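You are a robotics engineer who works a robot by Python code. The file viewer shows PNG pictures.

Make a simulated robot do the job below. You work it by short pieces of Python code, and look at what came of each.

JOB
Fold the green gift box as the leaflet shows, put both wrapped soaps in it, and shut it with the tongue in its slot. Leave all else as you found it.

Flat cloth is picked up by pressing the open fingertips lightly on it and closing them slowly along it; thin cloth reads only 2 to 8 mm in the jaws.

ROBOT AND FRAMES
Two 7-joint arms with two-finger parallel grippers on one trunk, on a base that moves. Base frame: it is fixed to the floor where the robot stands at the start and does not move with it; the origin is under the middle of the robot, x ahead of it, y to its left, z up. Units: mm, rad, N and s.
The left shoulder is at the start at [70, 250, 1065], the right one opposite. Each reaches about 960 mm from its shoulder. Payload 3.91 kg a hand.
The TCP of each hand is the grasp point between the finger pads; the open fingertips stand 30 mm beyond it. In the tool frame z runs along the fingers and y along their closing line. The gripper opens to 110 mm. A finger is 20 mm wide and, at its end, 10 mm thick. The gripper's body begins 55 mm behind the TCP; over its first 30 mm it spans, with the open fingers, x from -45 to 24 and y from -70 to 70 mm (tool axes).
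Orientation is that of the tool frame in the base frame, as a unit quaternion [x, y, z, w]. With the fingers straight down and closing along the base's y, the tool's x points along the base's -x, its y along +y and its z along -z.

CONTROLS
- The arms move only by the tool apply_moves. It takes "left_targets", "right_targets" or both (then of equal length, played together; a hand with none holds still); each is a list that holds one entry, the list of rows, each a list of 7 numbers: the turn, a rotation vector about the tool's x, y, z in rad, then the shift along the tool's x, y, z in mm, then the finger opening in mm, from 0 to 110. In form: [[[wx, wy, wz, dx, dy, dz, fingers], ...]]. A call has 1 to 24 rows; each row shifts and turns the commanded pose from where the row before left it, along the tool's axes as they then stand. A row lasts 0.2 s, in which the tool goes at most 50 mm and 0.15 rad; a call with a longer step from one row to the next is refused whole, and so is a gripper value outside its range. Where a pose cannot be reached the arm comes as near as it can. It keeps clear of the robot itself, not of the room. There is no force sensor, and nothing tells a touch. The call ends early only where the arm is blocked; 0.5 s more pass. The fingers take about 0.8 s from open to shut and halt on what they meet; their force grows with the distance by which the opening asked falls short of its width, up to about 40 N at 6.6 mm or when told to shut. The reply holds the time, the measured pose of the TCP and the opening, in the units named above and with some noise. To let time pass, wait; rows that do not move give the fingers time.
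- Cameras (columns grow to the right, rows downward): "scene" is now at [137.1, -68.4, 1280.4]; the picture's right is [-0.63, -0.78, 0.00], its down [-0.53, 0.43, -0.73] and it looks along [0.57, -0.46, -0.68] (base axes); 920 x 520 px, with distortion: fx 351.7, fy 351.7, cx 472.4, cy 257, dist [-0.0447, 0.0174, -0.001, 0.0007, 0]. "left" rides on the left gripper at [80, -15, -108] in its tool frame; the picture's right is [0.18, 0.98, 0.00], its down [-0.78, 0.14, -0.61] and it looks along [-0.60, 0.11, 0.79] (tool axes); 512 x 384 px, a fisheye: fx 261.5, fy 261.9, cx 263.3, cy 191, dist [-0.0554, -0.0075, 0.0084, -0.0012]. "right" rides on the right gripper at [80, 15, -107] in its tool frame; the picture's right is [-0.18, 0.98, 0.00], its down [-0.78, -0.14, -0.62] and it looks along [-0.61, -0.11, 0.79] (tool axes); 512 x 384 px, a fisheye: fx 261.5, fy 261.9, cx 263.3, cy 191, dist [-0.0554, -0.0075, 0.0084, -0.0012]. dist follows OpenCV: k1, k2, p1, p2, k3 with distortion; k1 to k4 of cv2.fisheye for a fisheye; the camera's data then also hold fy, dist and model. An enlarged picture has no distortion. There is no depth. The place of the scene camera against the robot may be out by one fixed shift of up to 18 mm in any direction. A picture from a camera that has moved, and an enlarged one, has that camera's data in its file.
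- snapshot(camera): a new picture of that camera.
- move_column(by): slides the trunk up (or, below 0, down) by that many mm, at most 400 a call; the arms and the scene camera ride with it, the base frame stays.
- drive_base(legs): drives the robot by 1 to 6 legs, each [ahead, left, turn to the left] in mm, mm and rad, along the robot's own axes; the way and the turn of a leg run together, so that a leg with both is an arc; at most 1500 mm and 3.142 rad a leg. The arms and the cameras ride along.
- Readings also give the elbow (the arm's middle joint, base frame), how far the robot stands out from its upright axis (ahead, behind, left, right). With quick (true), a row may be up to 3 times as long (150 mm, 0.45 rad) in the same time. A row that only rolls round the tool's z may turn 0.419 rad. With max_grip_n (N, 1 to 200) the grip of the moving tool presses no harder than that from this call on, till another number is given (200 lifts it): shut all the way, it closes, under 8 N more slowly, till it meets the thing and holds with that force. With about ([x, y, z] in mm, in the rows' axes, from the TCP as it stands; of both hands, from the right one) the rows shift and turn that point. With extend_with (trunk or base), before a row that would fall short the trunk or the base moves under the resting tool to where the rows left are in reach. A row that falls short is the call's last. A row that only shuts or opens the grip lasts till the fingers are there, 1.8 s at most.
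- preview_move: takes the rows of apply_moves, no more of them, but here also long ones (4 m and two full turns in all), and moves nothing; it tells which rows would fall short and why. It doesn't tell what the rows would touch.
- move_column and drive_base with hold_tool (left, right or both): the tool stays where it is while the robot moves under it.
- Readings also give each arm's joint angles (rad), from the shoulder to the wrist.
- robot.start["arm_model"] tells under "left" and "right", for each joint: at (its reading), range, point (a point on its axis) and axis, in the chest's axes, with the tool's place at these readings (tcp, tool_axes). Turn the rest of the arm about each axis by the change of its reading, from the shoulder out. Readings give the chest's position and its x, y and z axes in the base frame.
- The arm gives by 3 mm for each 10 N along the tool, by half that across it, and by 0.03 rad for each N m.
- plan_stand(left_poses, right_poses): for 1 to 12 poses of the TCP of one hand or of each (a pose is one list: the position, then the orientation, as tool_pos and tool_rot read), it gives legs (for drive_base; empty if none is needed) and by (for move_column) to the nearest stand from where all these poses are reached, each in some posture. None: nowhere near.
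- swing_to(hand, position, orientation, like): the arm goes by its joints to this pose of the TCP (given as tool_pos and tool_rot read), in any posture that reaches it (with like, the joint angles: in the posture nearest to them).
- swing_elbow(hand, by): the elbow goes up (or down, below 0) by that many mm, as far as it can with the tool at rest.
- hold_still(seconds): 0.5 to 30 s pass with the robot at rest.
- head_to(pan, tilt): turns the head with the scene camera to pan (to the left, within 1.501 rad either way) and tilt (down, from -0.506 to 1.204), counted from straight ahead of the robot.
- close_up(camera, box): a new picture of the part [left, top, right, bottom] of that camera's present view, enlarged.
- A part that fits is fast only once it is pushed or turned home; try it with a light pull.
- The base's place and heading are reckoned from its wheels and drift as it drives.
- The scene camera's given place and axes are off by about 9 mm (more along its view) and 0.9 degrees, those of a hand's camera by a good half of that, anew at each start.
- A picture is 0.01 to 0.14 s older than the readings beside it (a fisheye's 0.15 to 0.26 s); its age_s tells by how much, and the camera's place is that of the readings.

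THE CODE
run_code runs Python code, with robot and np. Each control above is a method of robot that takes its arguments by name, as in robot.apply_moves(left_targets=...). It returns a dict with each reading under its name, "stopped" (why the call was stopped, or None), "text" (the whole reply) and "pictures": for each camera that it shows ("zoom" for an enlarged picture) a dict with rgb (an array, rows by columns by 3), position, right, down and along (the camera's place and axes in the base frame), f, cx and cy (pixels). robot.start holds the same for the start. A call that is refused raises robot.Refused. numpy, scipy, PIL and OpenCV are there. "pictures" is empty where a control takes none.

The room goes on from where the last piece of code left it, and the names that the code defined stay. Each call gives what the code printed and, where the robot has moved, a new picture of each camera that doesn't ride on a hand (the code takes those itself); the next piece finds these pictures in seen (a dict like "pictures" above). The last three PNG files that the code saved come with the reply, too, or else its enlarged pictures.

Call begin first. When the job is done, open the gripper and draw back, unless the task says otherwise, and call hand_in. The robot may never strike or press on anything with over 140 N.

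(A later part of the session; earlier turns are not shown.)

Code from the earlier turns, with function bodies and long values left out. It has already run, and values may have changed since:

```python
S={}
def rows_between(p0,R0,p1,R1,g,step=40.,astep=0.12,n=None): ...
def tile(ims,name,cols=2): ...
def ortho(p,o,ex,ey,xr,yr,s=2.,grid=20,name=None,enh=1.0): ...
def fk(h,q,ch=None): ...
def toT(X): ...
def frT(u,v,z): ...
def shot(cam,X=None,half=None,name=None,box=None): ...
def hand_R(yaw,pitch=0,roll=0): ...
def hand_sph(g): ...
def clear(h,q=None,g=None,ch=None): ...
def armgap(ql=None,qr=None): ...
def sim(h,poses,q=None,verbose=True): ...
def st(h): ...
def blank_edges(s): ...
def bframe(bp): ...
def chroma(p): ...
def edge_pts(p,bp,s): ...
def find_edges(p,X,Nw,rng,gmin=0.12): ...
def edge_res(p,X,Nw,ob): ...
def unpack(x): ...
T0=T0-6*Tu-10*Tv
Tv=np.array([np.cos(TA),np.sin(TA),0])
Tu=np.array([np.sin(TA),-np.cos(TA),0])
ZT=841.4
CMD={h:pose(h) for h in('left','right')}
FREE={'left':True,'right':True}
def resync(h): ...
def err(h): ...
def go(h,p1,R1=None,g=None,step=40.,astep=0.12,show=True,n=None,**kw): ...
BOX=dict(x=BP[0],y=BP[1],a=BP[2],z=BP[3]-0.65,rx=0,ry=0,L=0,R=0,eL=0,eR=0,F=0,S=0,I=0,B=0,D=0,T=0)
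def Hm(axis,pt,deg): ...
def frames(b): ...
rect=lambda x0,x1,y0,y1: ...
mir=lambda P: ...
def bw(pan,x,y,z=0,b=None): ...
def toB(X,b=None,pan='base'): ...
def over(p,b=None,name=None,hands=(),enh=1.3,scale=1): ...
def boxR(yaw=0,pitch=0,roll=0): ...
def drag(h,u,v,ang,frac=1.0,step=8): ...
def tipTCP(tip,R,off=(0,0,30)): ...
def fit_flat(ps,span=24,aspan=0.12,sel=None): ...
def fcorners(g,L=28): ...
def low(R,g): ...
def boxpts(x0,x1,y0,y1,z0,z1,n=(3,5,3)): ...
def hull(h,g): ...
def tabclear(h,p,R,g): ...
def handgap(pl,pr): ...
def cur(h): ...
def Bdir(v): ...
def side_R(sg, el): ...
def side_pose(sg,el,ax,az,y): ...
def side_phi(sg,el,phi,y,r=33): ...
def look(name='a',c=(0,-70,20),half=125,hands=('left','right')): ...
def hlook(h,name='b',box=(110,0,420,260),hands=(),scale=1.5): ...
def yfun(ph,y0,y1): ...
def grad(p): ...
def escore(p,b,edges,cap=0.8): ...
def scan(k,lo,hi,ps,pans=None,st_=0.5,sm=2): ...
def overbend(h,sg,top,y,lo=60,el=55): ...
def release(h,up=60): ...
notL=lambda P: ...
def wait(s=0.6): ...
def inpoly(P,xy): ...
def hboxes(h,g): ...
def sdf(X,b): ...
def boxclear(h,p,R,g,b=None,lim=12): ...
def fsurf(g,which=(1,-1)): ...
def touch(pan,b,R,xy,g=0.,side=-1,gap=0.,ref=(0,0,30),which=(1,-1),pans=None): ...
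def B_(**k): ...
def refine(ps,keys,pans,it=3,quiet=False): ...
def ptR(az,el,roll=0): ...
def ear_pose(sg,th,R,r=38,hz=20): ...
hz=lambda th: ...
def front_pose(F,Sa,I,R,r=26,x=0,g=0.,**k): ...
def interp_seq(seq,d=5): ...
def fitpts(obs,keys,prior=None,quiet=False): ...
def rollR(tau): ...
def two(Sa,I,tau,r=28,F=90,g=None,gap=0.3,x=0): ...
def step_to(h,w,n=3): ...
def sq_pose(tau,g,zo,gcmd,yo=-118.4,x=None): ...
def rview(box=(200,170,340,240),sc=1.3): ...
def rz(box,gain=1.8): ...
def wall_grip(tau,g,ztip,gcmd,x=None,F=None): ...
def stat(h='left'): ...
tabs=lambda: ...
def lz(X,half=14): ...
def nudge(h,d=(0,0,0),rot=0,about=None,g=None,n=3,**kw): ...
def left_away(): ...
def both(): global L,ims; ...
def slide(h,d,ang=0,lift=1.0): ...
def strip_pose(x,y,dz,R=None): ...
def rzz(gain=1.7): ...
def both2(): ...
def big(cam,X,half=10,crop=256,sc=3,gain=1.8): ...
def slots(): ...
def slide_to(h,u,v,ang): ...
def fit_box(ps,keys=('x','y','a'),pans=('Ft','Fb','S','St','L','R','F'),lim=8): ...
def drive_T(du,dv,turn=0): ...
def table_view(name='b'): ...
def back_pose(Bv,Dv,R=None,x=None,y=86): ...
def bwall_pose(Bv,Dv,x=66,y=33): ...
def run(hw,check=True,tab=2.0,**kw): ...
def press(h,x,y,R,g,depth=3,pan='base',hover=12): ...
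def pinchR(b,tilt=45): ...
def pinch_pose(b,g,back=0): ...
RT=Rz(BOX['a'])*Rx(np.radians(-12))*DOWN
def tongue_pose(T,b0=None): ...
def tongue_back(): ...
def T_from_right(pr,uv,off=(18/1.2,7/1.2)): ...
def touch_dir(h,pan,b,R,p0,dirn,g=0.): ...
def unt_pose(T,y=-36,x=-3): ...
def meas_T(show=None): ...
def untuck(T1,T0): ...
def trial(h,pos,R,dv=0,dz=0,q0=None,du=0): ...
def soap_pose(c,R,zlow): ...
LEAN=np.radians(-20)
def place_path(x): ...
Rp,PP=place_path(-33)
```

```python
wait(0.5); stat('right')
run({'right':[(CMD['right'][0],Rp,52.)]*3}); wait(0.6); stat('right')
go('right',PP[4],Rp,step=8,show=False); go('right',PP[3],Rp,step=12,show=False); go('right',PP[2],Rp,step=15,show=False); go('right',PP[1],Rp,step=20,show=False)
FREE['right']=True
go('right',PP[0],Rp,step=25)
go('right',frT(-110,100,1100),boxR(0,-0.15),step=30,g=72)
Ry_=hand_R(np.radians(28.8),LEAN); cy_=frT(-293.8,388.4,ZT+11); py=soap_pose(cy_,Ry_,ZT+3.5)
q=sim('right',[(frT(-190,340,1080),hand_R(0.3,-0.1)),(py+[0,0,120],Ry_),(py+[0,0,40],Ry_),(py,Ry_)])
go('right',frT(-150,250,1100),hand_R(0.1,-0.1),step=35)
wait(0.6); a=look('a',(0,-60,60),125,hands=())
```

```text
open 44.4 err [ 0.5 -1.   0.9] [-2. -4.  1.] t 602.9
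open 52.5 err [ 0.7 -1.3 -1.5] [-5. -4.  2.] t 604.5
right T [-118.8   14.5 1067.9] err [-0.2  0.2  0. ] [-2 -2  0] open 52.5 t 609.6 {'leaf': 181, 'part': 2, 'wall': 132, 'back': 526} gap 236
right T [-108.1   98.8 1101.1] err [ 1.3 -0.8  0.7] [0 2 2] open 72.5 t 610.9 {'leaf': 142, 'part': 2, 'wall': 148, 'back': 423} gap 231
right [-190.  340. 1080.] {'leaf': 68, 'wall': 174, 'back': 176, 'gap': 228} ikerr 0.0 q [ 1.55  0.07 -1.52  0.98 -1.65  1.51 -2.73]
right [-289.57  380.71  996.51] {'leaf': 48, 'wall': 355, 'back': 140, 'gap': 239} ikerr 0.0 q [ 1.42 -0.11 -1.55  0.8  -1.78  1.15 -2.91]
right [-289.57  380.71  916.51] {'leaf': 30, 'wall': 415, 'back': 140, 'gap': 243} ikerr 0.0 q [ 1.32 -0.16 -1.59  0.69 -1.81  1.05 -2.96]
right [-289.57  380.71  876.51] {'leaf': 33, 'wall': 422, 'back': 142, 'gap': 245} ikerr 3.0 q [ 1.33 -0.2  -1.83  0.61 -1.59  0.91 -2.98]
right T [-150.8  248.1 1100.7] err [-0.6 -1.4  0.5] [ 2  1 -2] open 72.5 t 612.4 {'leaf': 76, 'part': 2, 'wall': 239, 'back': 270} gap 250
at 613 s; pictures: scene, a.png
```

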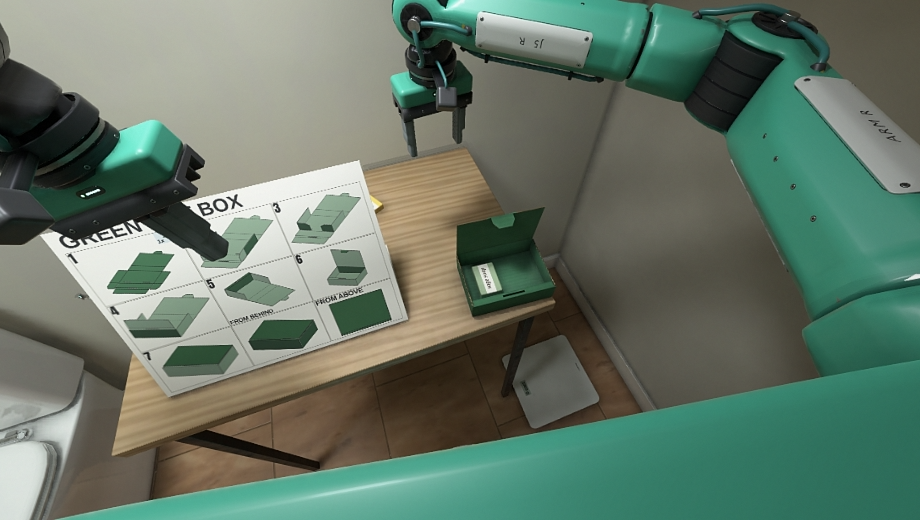

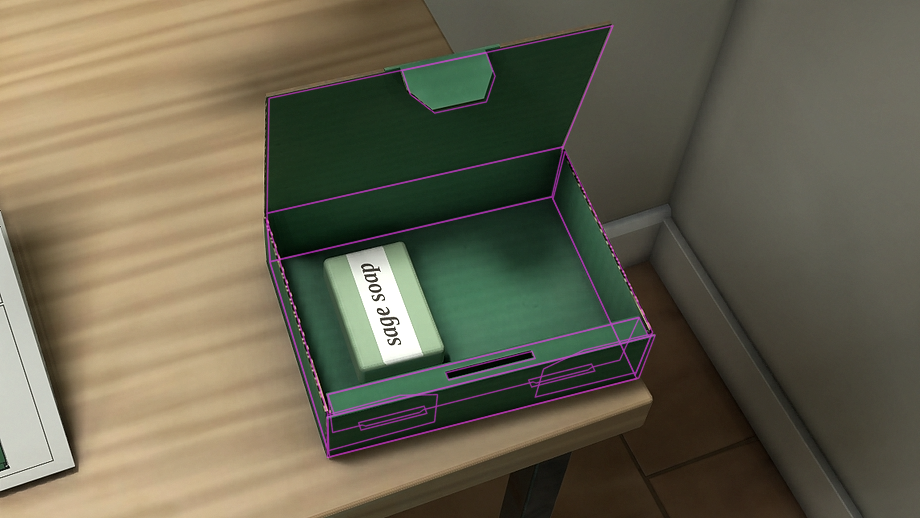

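```python
drive_T(0,80)
q=sim('right',[(frT(-200,370,1080),hand_R(0.3,-0.1)),(py+[0,0,120],Ry_),(py+[0,0,40],Ry_),(py,Ry_)])
go('right',frT(-200,380,1080),hand_R(0.3,-0.1),step=30)
go('right',py+[0,0,120],Ry_,step=30)
go('right',py+[0,0,45],Ry_,step=20)
wait(0.7)
p=shot('right',cy_,75); im=over(p,hands=('right',),enh=1.0,scale=1.7)
o=ortho(p,T0+[0,0,ZT+19],Tu,Tv,(-350,-240),(335,445),s=7,grid=10,enh=0.9)
tile([im,o],'a'); print(S['right_joint angles'],S['right_elbow'])
```

```text
None [119.2, -148.8, -0.32] [-301. -304.    0.]
right [-200.  370. 1080.] {'leaf': 108, 'wall': 270, 'back': 146, 'gap': 248} ikerr 0.0 q [ 1.55  0.16 -1.52  1.22 -1.66  1.52 -2.58]
right [-289.57  380.71  996.51] {'leaf': 48, 'wall': 313, 'back': 140, 'gap': 205} ikerr 0.0 q [ 1.42  0.06 -1.58  1.24 -1.88  1.19 -2.63]
right [-289.57  380.71  916.51] {'leaf': 48, 'wall': 344, 'back': 140, 'gap': 217} ikerr 0.0 q [ 1.32  0.04 -1.64  1.16 -1.94  1.09 -2.64]
right [-289.57  380.71  876.51] {'leaf': 55, 'wall': 360, 'back': 140, 'gap': 237} ikerr 0.0 q [ 1.26  0.02 -1.66  1.1  -1.97  1.03 -2.66]
right T [-199.5  380.4 1080.6] err [0.3 0.2 0.3] [0 0 0] open 72.5 t 616.8 {'leaf': 115, 'part': 2, 'wall': 309, 'back': 139} gap 251
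right T [-290.   380.4  996.3] err [-0.3 -0.2 -0.1] [1 0 0] open 72.5 t 618.7 {'leaf': 43, 'part': 2, 'wall': 340, 'back': 143} gap 201
right T [-289.4  381.6  921.5] err [ 0.2  0.7 -0. ] [2 0 1] open 72.5 t 619.9 {'leaf': 45, 'part': 1, 'wall': 350, 'back': 142} gap 219
[1.332, 0.042, -1.644, 1.18, -1.936, 1.091, -2.627] [476.3, -525.2, 1167.1]
at 621 s; pictures: scene, a.png
```

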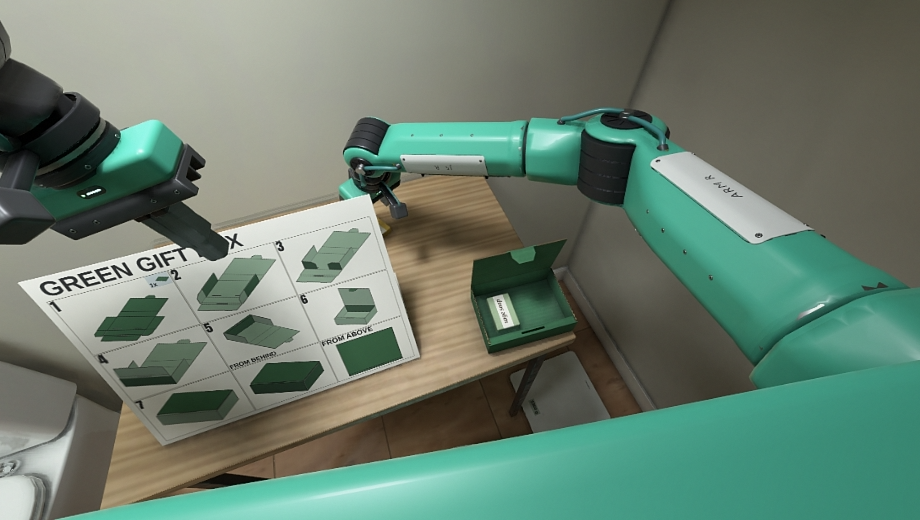

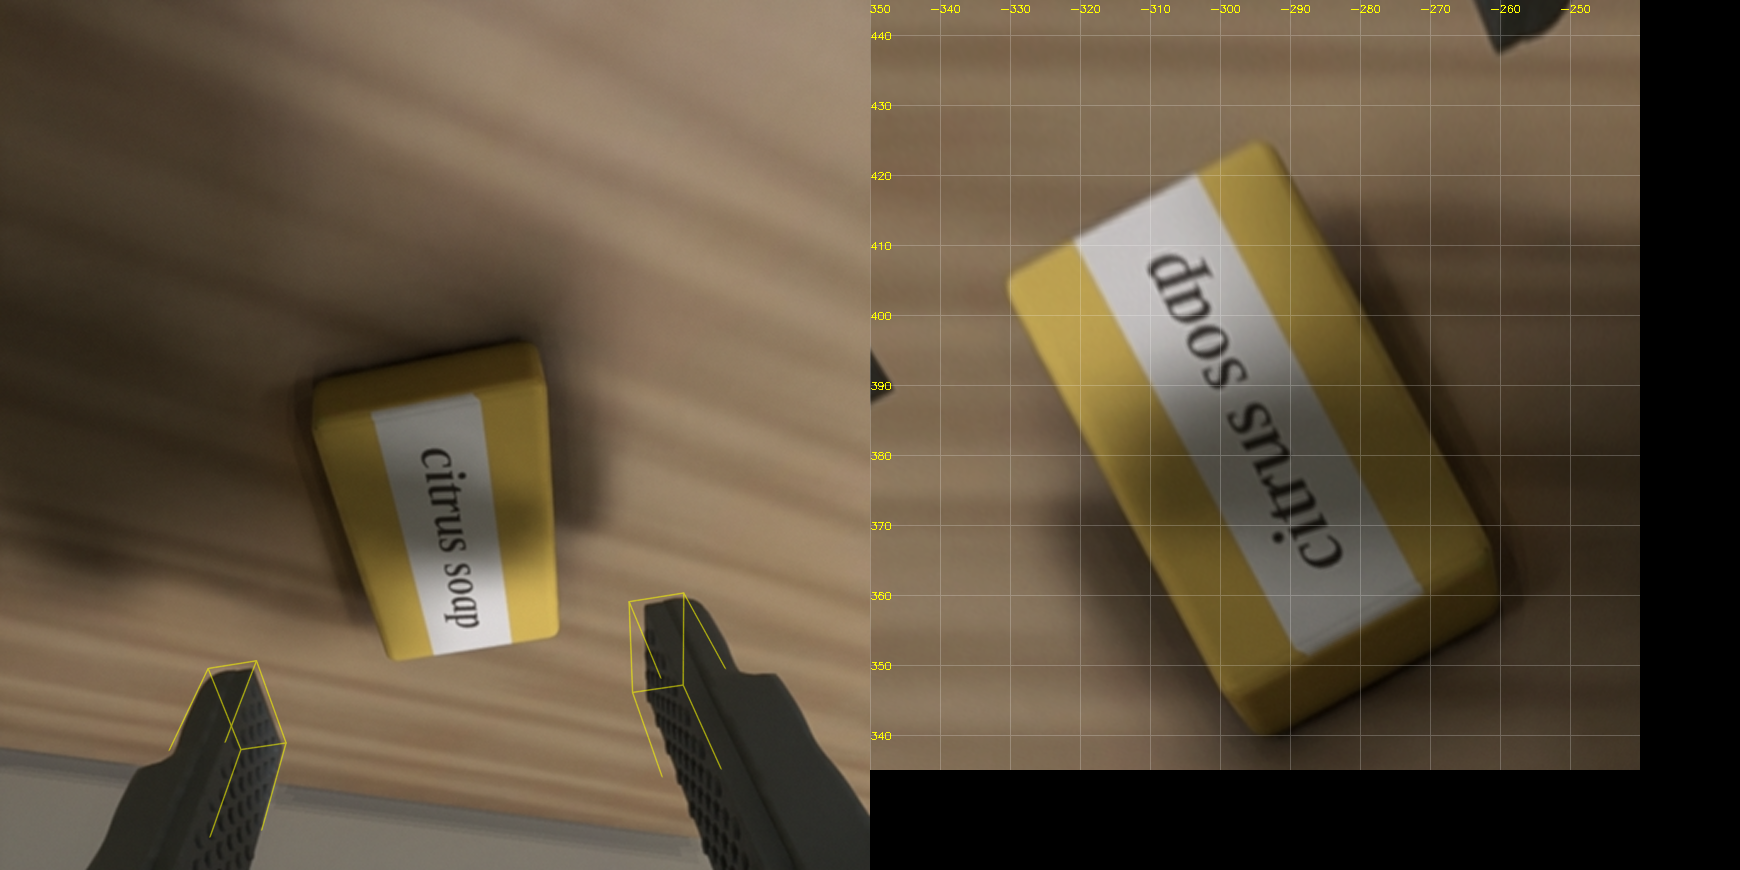

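```python
py=soap_pose(frT(-295.6,387,ZT+11),Ry_,ZT+3.5)
go('right',py+[0,0,10],Ry_,step=15); wait(0.5)
go('right',py,Ry_,step=5); wait(0.5); stat('right')
FREE['right']=False
run({'right':[(py,Ry_,0.)]*2},max_grip_n=15); wait(0.8); stat('right')
p=shot('right',cy_,75); im0=over(p,hands=('right',),enh=1.0,scale=1.7)
go('right',py+[0,0,40],Ry_,step=12); wait(0.6)
p=shot('right',cy_+[0,0,40],75); im1=over(p,hands=('right',),enh=1.0,scale=1.7); tile([im0,im1],'a')
```

```text
right T [-291.7  379.8  888. ] err [-0.2  0.4  1.2] [2 0 1] open 72.5 t 621.5 {'leaf': 46, 'part': 1, 'wall': 358, 'back': 144} gap 228
right T [-290.7  380.5  879.8] err [0.5 1.  2.7] [2 0 1] open 72.5 t 623.0 {'leaf': 49, 'part': 1, 'wall': 360, 'back': 144} gap 232
open 72.5 err [0.4 1.4 2.4] [ 2. -0.  1.] t 623.5
open 44.5 err [1.4 0.5 0.4] [-0.  1.  0.] t 627.5
right T [-290.1  379.7  917.2] err [1.2 0.4 0.7] [-2 -1  0] open 44.5 t 628.8 {'leaf': 42, 'part': 1, 'wall': 352, 'back': 156} gap 218
at 629 s; pictures: scene, a.png
```

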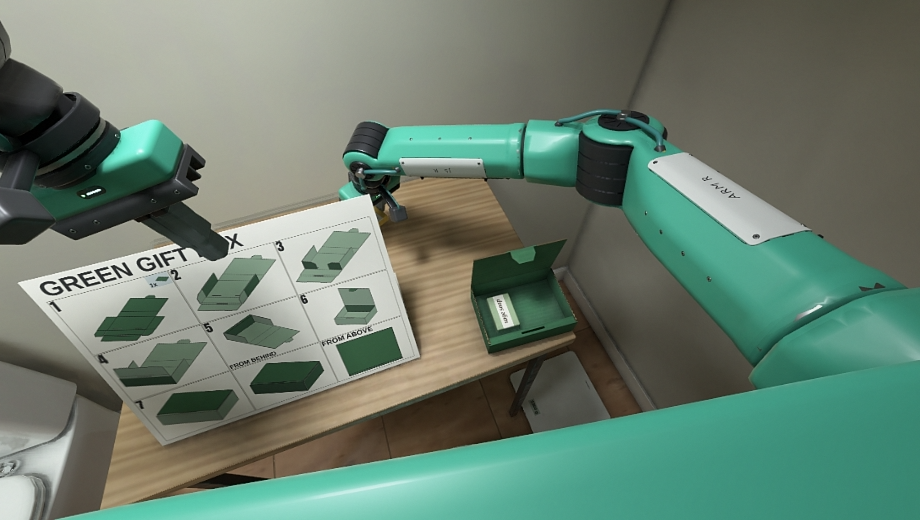

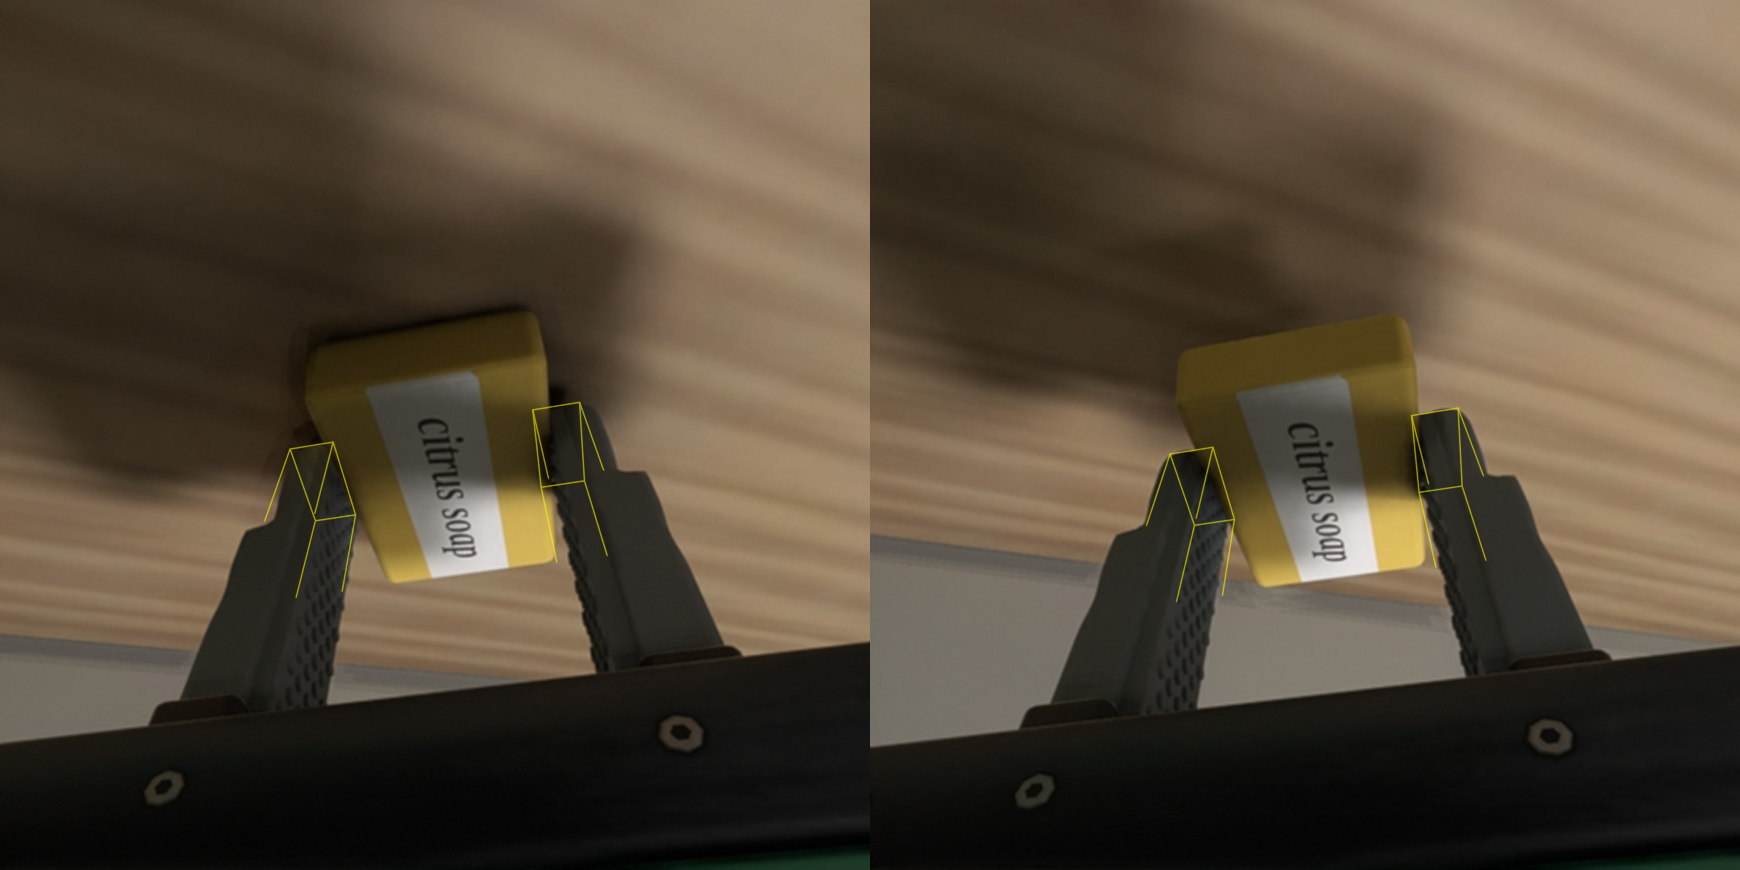

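```python
go('right',frT(-250,390,990),Ry_,step=25,show=False)
go('right',frT(-180,350,1090),hand_R(0.1,-0.15),step=30)
drive_T(0,-80)
p=shot('scene',bw('base',0,-60,40),125); fit_box([p]); 
o=ortho(p,bw('base',0,0,21),Bdir([1,0,0]),Bdir([0,1,0]),(-95,95),(-125,10),s=4,grid=10,name='c')
Rp,PP=place_path(32); PP=[q+Bdir([0,2.5,0]) for q in PP]
go('right',frT(-90,100,1100),boxR(0,-0.15),step=30)
go('right',PP[0],Rp,step=25)
go('right',PP[1],Rp,step=20,show=False); go('right',PP[2],Rp,step=15)
wait(0.6)
b=hlook('right','b',box=(130,60,380,250),hands=('right',))
```

```text
right T [-179.4  351.3 1091.8] err [0.6 1.3 1.8] [0 0 1] open 44.5 t 632.3 {'leaf': 106, 'part': 2, 'wall': 269, 'back': 172} gap 232
None [37.5, -137.4, -0.324] [-302. -387.    0.]
refine {'x': -0.501, 'y': -1.269, 'a': -0.006} T [-73.  138.5 842. ] ang -0.093 {'L': 89.0, 'R': 89.0, 'eL': 90.6, 'eR': 90.1, 'F': 90.0, 'S': 92.0, 'I': 88.0, 'B': 90.0, 'D': 9.6, 'T': 92.0}
right T [ -87.5   99.5 1100.5] err [ 2.5 -0.5  0.5] [-2 -5 -5] open 44.5 t 637.8 {'leaf': 180, 'part': 2, 'wall': 133, 'back': 424} gap 251
right T [ -51.4    9.4 1068. ] err [ 1.5 -1.1  0.2] [ 0  1 -3] open 44.5 t 639.3 {'leaf': 254, 'part': 2, 'wall': 79, 'back': 529} gap 297
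right T [-49.1  43.3 952.7] err [ 0.8  0.9 -0.1] [-4 -6  2] open 44.5 t 642.5 {'leaf': 198, 'part': 2, 'wall': 90, 'back': 496} gap 325
at 643 s; pictures: scene, c.png, b.png
```

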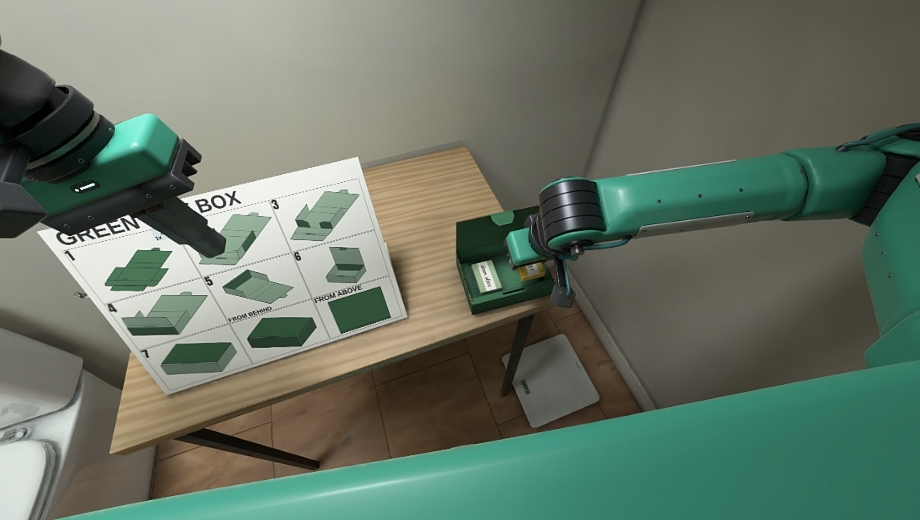

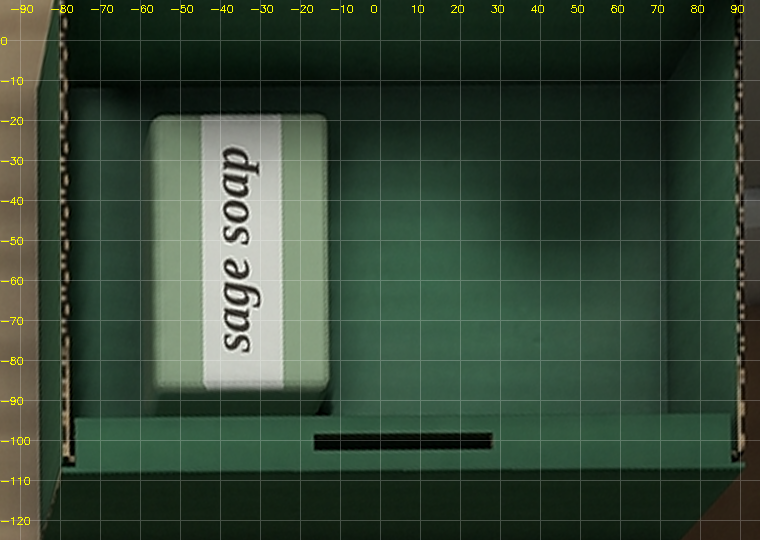

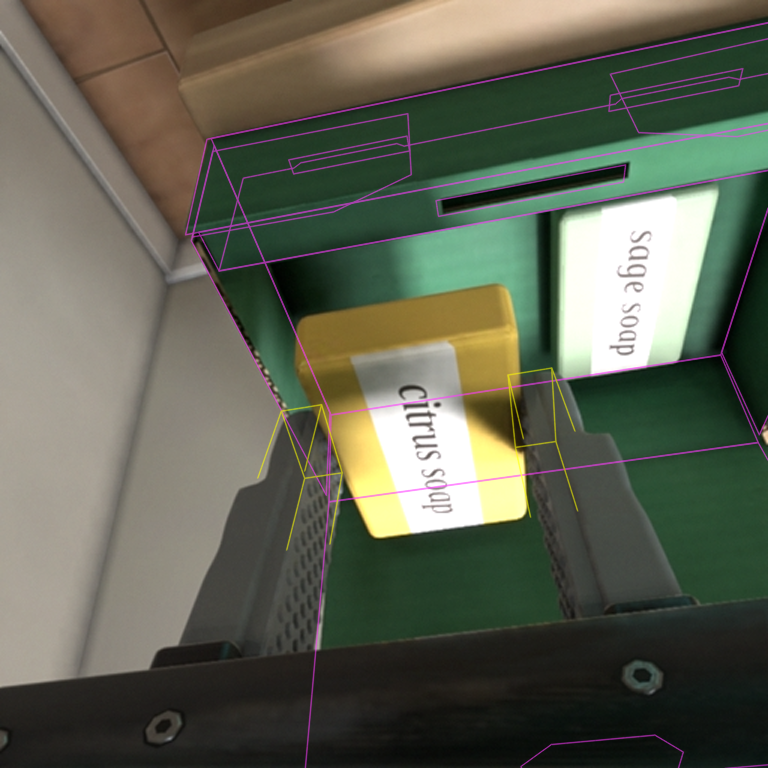

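```python
go('right',PP[3]+Bdir([0,2,2]),Rp,step=12,show=False); go('right',PP[4]+Bdir([0,2,0]),Rp,step=10,show=False); go('right',PP[5],Rp,step=8); wait(0.5); stat('right')
assert abs(err('right')[0]).max()<2.6
go('right',PP[6]-[0,0,0.2],Rp,step=3); wait(0.6); stat('right')
assert abs(err('right')[0]).max()<2.6
b=hlook('right','b',box=(130,60,380,250),hands=('right',))
run({'right':[(CMD['right'][0],Rp,52.)]*3}); wait(0.6); stat('right')
go('right',PP[4],Rp,step=8,show=False); go('right',PP[3],Rp,step=12,show=False); go('right',PP[2],Rp,step=15,show=False); go('right',PP[1],Rp,step=20,show=False)
FREE['right']=True
go('right',PP[0],Rp,step=25)
go('right',frT(-90,100,1100),boxR(0,-0.15),step=30)
go('right',frT(-100,270,1100),boxR(0,-0.1),step=35)
wait(0.6); a=look('a',(0,-60,60),125,hands=())
```

```text
right T [-45.7  72.1 882.6] err [ 1.3 -0.1 -1.2] [ 0 -7  3] open 44.5 t 646.4 {'leaf': 174, 'part': 2, 'wall': 103, 'back': 468} gap 346
open 44.5 err [ 0.8  1.  -0.6] [ 1. -3.  1.] t 646.9
right T [-46.6  74.2 878.5] err [0.5 1.9 0.9] [ 0 -7  3] open 44.5 t 648.0 {'leaf': 174, 'part': 2, 'wall': 104, 'back': 467} gap 348
open 44.5 err [0.3 1.9 0.8] [ 0. -3.  3.] t 648.6
open 52.4 err [ 0.4  1.  -0.5] [-1.  1.  1.] t 649.9
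right T [ -51.8    9.9 1067.6] err [ 0.6 -0.3 -0.1] [ 1 -1  2] open 52.4 t 655.0 {'leaf': 233, 'part': 2, 'wall': 78, 'back': 529} gap 299
right T [ -88.7  100.8 1098.9] err [ 0.9  0.5 -0.7] [ 0 -2  1] open 52.4 t 656.9 {'leaf': 168, 'part': 2, 'wall': 135, 'back': 423} gap 250
right T [ -99.2  270.9 1101. ] err [0.6 0.7 0.8] [-1 -3  0] open 52.4 t 658.5 {'leaf': 128, 'part': 2, 'wall': 222, 'back': 250} gap 284
at 659 s; pictures: scene, b.png, a.png
```

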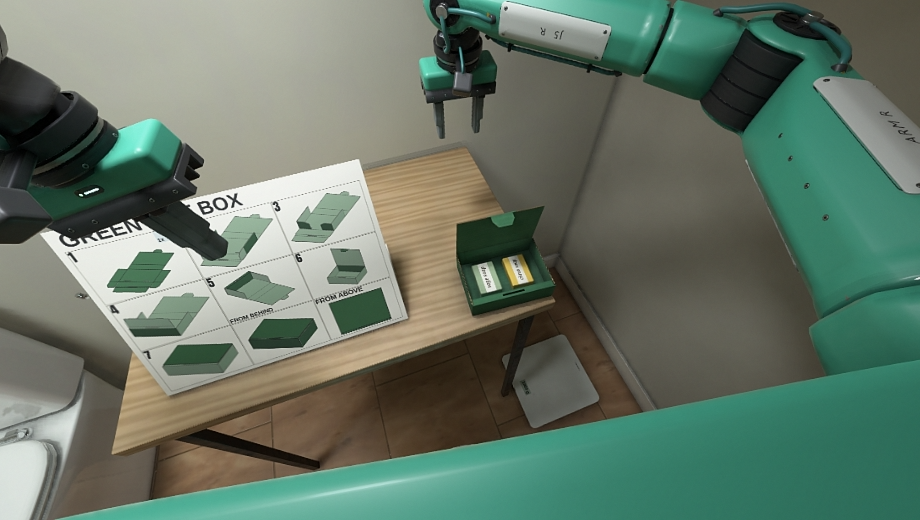

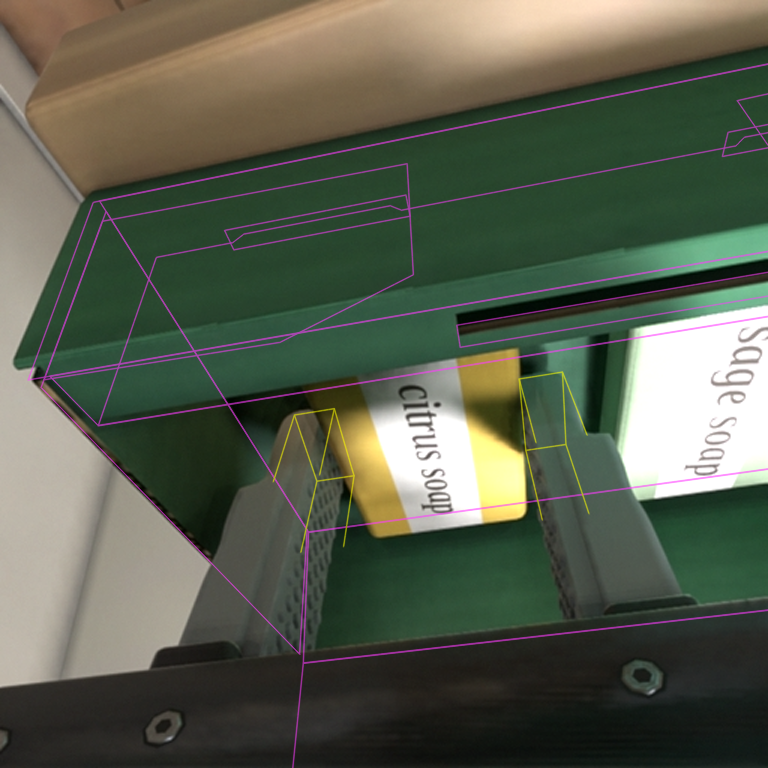

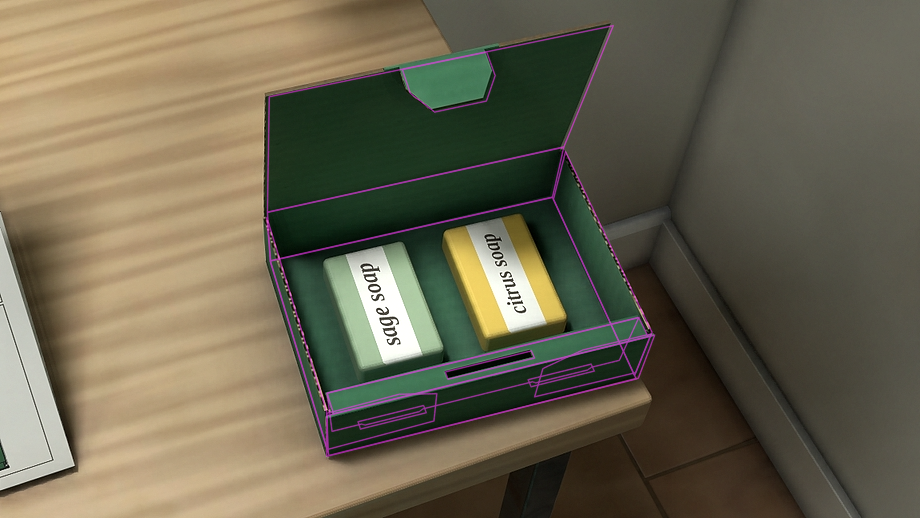

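```python
p=shot('scene',bw('base',0,-60,60),125); fit_box([p]); refine([p],['D'],['D']); 
RH=boxR(0,np.radians(-30))
def hold_pose(x,dz,R=RH,tx=-6): return bw('base',x,-118.15,42.5+dz)-R.apply([tx,0,30]),R,0.
for s in (1,-1): print(s,toB(bw('base',0,0)+100*boxR(0,0,s*np.radians(30)).apply([0,0,1])).round())
print(toB(hold_pose(-38,0)[0]),boxclear('left',*hold_pose(-38,0)))
ql=sim('left',[(frT(-300,0,1100),RT),(hold_pose(-38,110)[0]+Bdir([0,-10,0]),RH),hold_pose(-38,0)[:2]])
print(toT(fk('left',ql)[2]).round())
```

```text
refine {'x': 0.051, 'y': 0.235, 'a': 0.003} T [-73.2 138.5 842. ] ang -0.09 {'L': 89.0, 'R': 89.0, 'eL': 90.6, 'eR': 90.1, 'F': 90.0, 'S': 92.0, 'I': 88.0, 'B': 90.0, 'D': 9.6, 'T': 92.0}
refine {'D': -1.8} T [-73.2 138.5 842. ] ang -0.09 {'L': 89.0, 'R': 89.0, 'eL': 90.6, 'eR': 90.1, 'F': 90.0, 'S': 92.0, 'I': 88.0, 'B': 90.0, 'D': 7.8, 'T': 92.0}
1 [-50.  -0. -87.]
-1 [ 50.   0. -87.]
[ -38.   -138.35   65.48] ['eL:f+ 1.9', 'F:f- -0.3', 'S:f+ -0.3', 'I:f- 8.4']
left [-300.   -0. 1100.] {'leaf': 147, 'wall': 685, 'back': 397, 'gap': 171} ikerr 0.0 q [ 1.62  0.66 -1.55  2.35 -1.55  1.38 -1.34]
left [-124.49   -5.81 1017.52] {'leaf': 132, 'wall': 497, 'back': 364, 'gap': 116} ikerr 0.0 q [ 1.62 -0.05 -1.83  2.02 -2.06  1.63 -0.91]
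left [-123.58    4.15  907.52] {'leaf': 90, 'wall': 496, 'back': 383, 'gap': 134} ikerr 0.0 q [ 1.47 -0.08 -2.02  1.9  -2.25  1.51 -0.88]
[[-463. -281. 1263.]
 [-537. -266. 1263.]
 [-504. -151. 1250.]
 [-410.  111. 1213.]
 [-314.   57. 1165.]
 [-132.  -90. 1072.]
 [-130.  -63. 1024.]]
at 659 s; pictures: 1153_zoom.png
```

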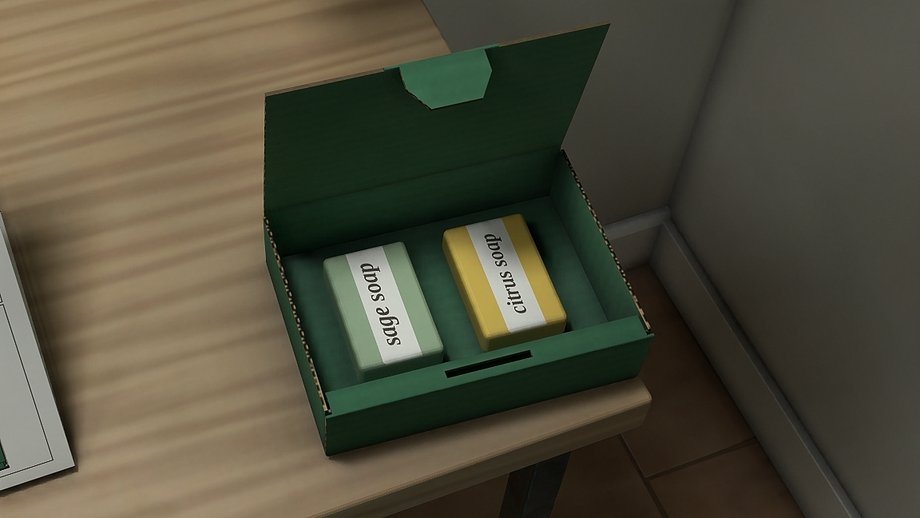

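```python
RL=boxR(0,0,np.radians(28))
def lid_pose(D,gap=0.,R=None,x=8,y=143):
    R=RL if R is None else R
    return touch('D',B_(D=D),R,(x,y),gap=gap,ref=(0,0,30))
PL=hold_pose(-40,0)
for D in (8,20,35,50,60,70,78,85,90):
    w=lid_pose(D); print(D,toB(w[0]).round(1),boxclear('right',*w,b=B_(D=D),lim=10),'L:',boxclear('left',*PL,b=B_(D=D),lim=12)[4:],'gap',round(handgap(PL,w)))
w0=lid_pose(8,gap=15)
qr=sim('right',[(w0[0]+[0,0,70],RL),w0[:2]]+[lid_pose(D)[:2] for D in(30,60,90)])
print(armgap(ql,qr))
```

```text
8 [ 22.1  -0.9 168.6] ['D:f- 0.4', 'T:f+ 2.6'] L: [] gap 92
20 [ 22.1 -20.7 166.1] ['D:f- 0.3', 'T:f- 5.6'] L: [] gap 76
35 [ 22.1 -44.7 157.1] ['D:f- 1.1', 'T:f+ 7.7'] L: [] gap 58
50 [ 22.1 -66.  141.5] ['D:f- 0.5', 'T:f+ 8.1'] L: [] gap 43
60 [ 22.1 -77.7 127.9] ['D:f- 1.1', 'T:f- 7.6'] L: [] gap 40
70 [ 22.1 -86.8 112.1] ['D:f- 0.2', 'T:f- 6.8'] L: [] gap 39
78 [ 22.1 -91.9  98.3] ['D:f- 0.4', 'T:f- 6.0'] L: [] gap 31
85 [ 22.1 -94.6  85.6] ['D:f- 0.3', 'T:f- 5.4'] L: ['D:f+ 7.6', 'T:f- 10.2'] gap 21
90 [ 22.1 -95.5  76.3] ['S:f- 2.5', 'I:f- 2.5', 'D:f- 0.2', 'T:f- 4.9'] L: ['D:f+ 2.8', 'T:f- 10.2'] gap 17
right [ -49.99  150.38 1082.73] {'leaf': 149, 'wall': 99, 'back': 286, 'gap': 309} ikerr 0.0 q [ 1.35  0.79 -1.31  1.78 -1.37  1.33 -2.31]
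right [ -49.99  150.38 1012.73] {'leaf': 180, 'wall': 100, 'back': 359, 'gap': 359} ikerr 0.0 q [ 1.25  0.79 -1.36  1.76 -1.45  1.24 -2.37]
right [ -54.59   99.73 1002.86] {'leaf': 181, 'wall': 84, 'back': 410, 'gap': 359} ikerr 0.0 q [ 1.22  0.87 -1.37  1.92 -1.49  1.19 -2.29]
right [-58.26  59.16 969.93] {'leaf': 183, 'wall': 74, 'back': 451, 'gap': 360} ikerr 0.0 q [ 1.15  0.93 -1.41  2.02 -1.57  1.12 -2.25]
right [-59.88  41.39 918.36] {'leaf': 178, 'wall': 74, 'back': 468, 'gap': 376} ikerr 0.0 q [ 1.07  0.94 -1.46  2.02 -1.66  1.04 -2.26]
20
at 659 s; pictures: none, as the robot has not moved
```

```python
run({'right':[(CMD['right'][0],CMD['right'][1],0.)]*2},max_grip_n=200)
go('right',w0[0]+[0,0,75]+Bdir([0,10,0]),RL,step=30)
go('right',w0[0],RL,step=20)
go('left',frT(-300,0,1100),RT)
go('left',hold_pose(-40,110)[0]+Bdir([0,-10,0]),RH,step=30)
go('left',hold_pose(-40,25)[0],RH,step=20,show=False)
go('left',hold_pose(-40,8)[0],RH,step=8); wait(0.7); stat('left')
a=look('a',(0,-60,60),125); b=hlook('left','b',box=(150,60,380,230),hands=('left',))
```

```text
right T [ -49.9  159.3 1089. ] err [-0.7 -0.9  1.1] [-1  1  1] open 0.0 t 662.3 {'leaf': 204, 'part': 2, 'wall': 103, 'back': 354} gap 346
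right T [ -50.1  149.8 1012.5] err [-0.1 -0.5 -0.2] [-1  1  1] open 0.0 t 664.2 {'leaf': 201, 'part': 2, 'wall': 100, 'back': 364} gap 367
left T [-301.7   -0.5 1100.1] err [-1.5 -0.4  0.1] [ 2 -1 -4] open 0.1 t 665.7 {'leaf': 150, 'part': 0, 'wall': 689, 'back': 397} gap 225
left T [-125.3   -6.9 1019.2] err [ 1.1 -1.1  1.5] [5 0 3] open 0.1 t 667.7 {'leaf': 136, 'part': 0, 'wall': 500, 'back': 381} gap 74
left T [-126.6    2.7  915.4] err [-0.9 -1.5 -0.1] [5 0 3] open 0.1 t 670.6 {'leaf': 93, 'part': 0, 'wall': 500, 'back': 386} gap 117
open 0.1 err [-0.9 -1.6  0.3] [4. 2. 3.] t 671.3
at 671 s; pictures: scene, a.png, b.png
```

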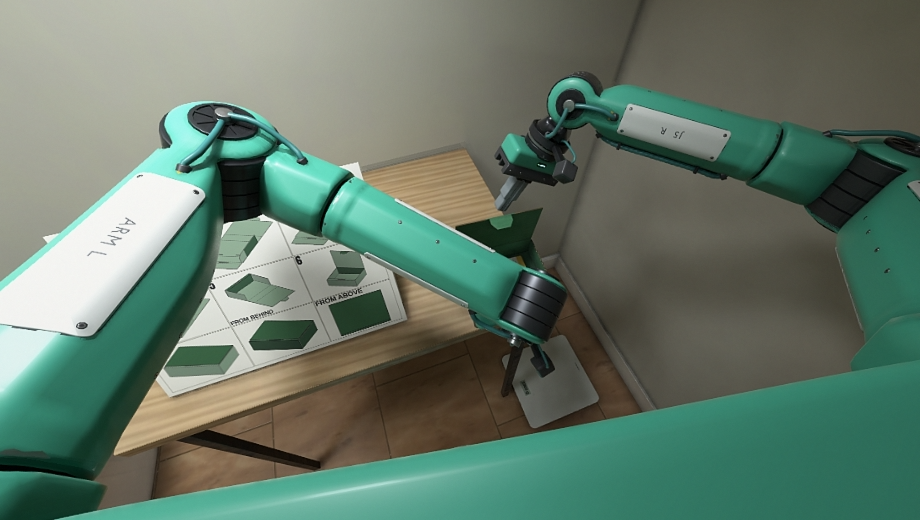

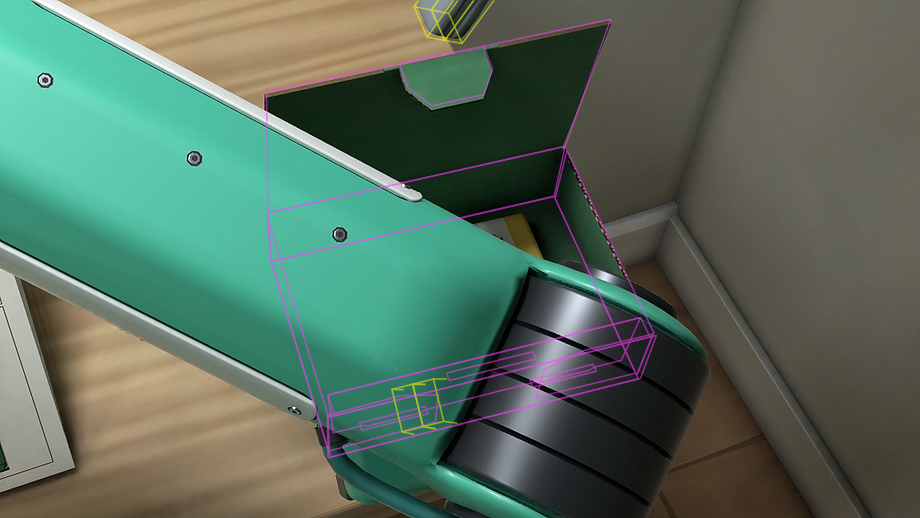

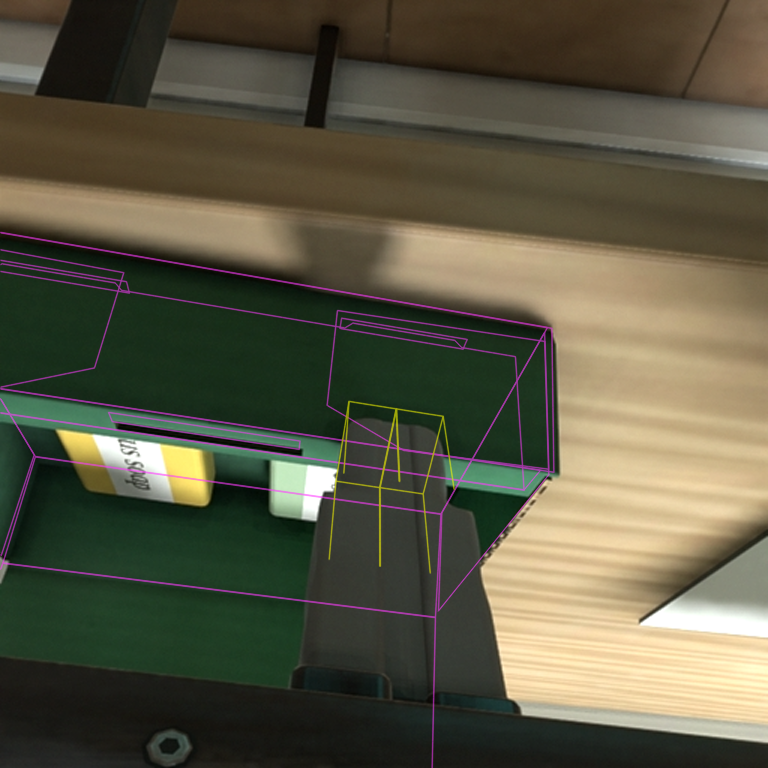

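```python
FREE['left']=False
go('left',hold_pose(-40,1.5,tx=-2.5)[0],RH,step=4,show=False); wait(0.5); stat('left')
go('left',hold_pose(-40,-1.5,tx=-2.5)[0],RH,step=2,show=False); wait(0.6); stat('left')
b=hlook('left','b',box=(150,60,380,230),hands=('left',))
```

```text
open 0.1 err [-1.2 -1.1 -0.6] [4. 2. 3.] t 672.6
open 0.1 err [-0.7  0.   1.2] [4. 2. 3.] t 674.0
at 674 s; pictures: scene, b.png
```

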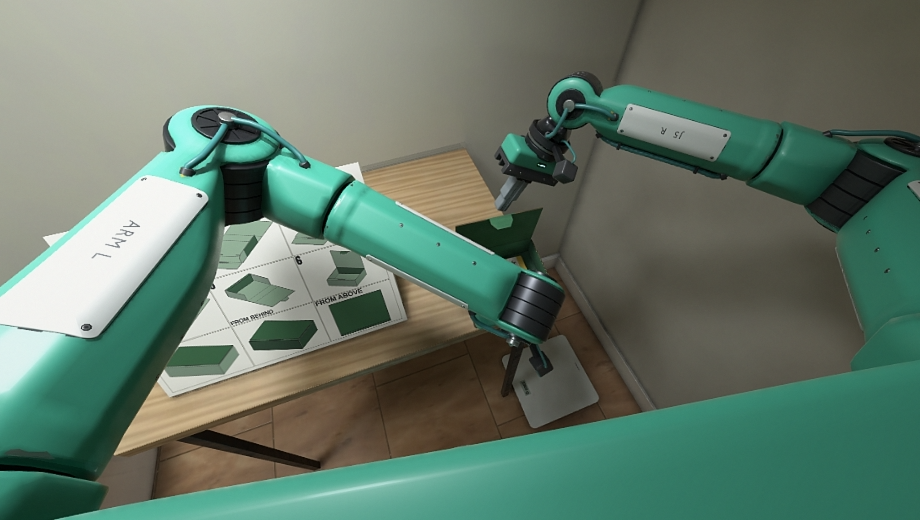

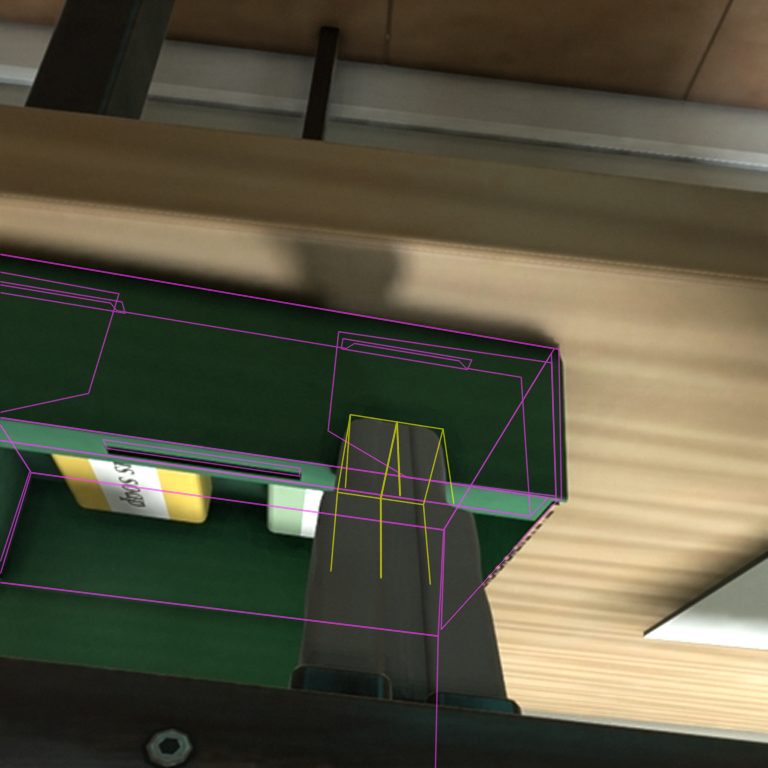

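```python
go('left',hold_pose(-40,-2.3,tx=-2.5)[0],RH,step=2,show=False); wait(0.5); stat('left')
FREE['right']=False
W=rows_between(CMD['right'][0],RL,lid_pose(8)[0],RL,0.,step=5)+[lid_pose(D) for D in np.arange(10,35.1,2.5)]
run({'right':W}); wait(0.7); stat('right'); stat('left')
BOX['D']=35.
a=look('a',(0,-60,60),125); b=hlook('left','b',box=(150,60,380,230),hands=('left',)); c=hlook('right','c',box=(110,0,420,260),hands=('right',))
```

```text
open 0.1 err [-0.7  0.   1.8] [4. 2. 3.] t 674.8
open 0.0 err [ 0.3 -0.2 -0.7] [ 1. -1. -1.] t 679.5
open 0.1 err [-0.9  0.   1.7] [4. 2. 3.] t 679.5
at 680 s; pictures: scene, a.png, b.png, c.png
```

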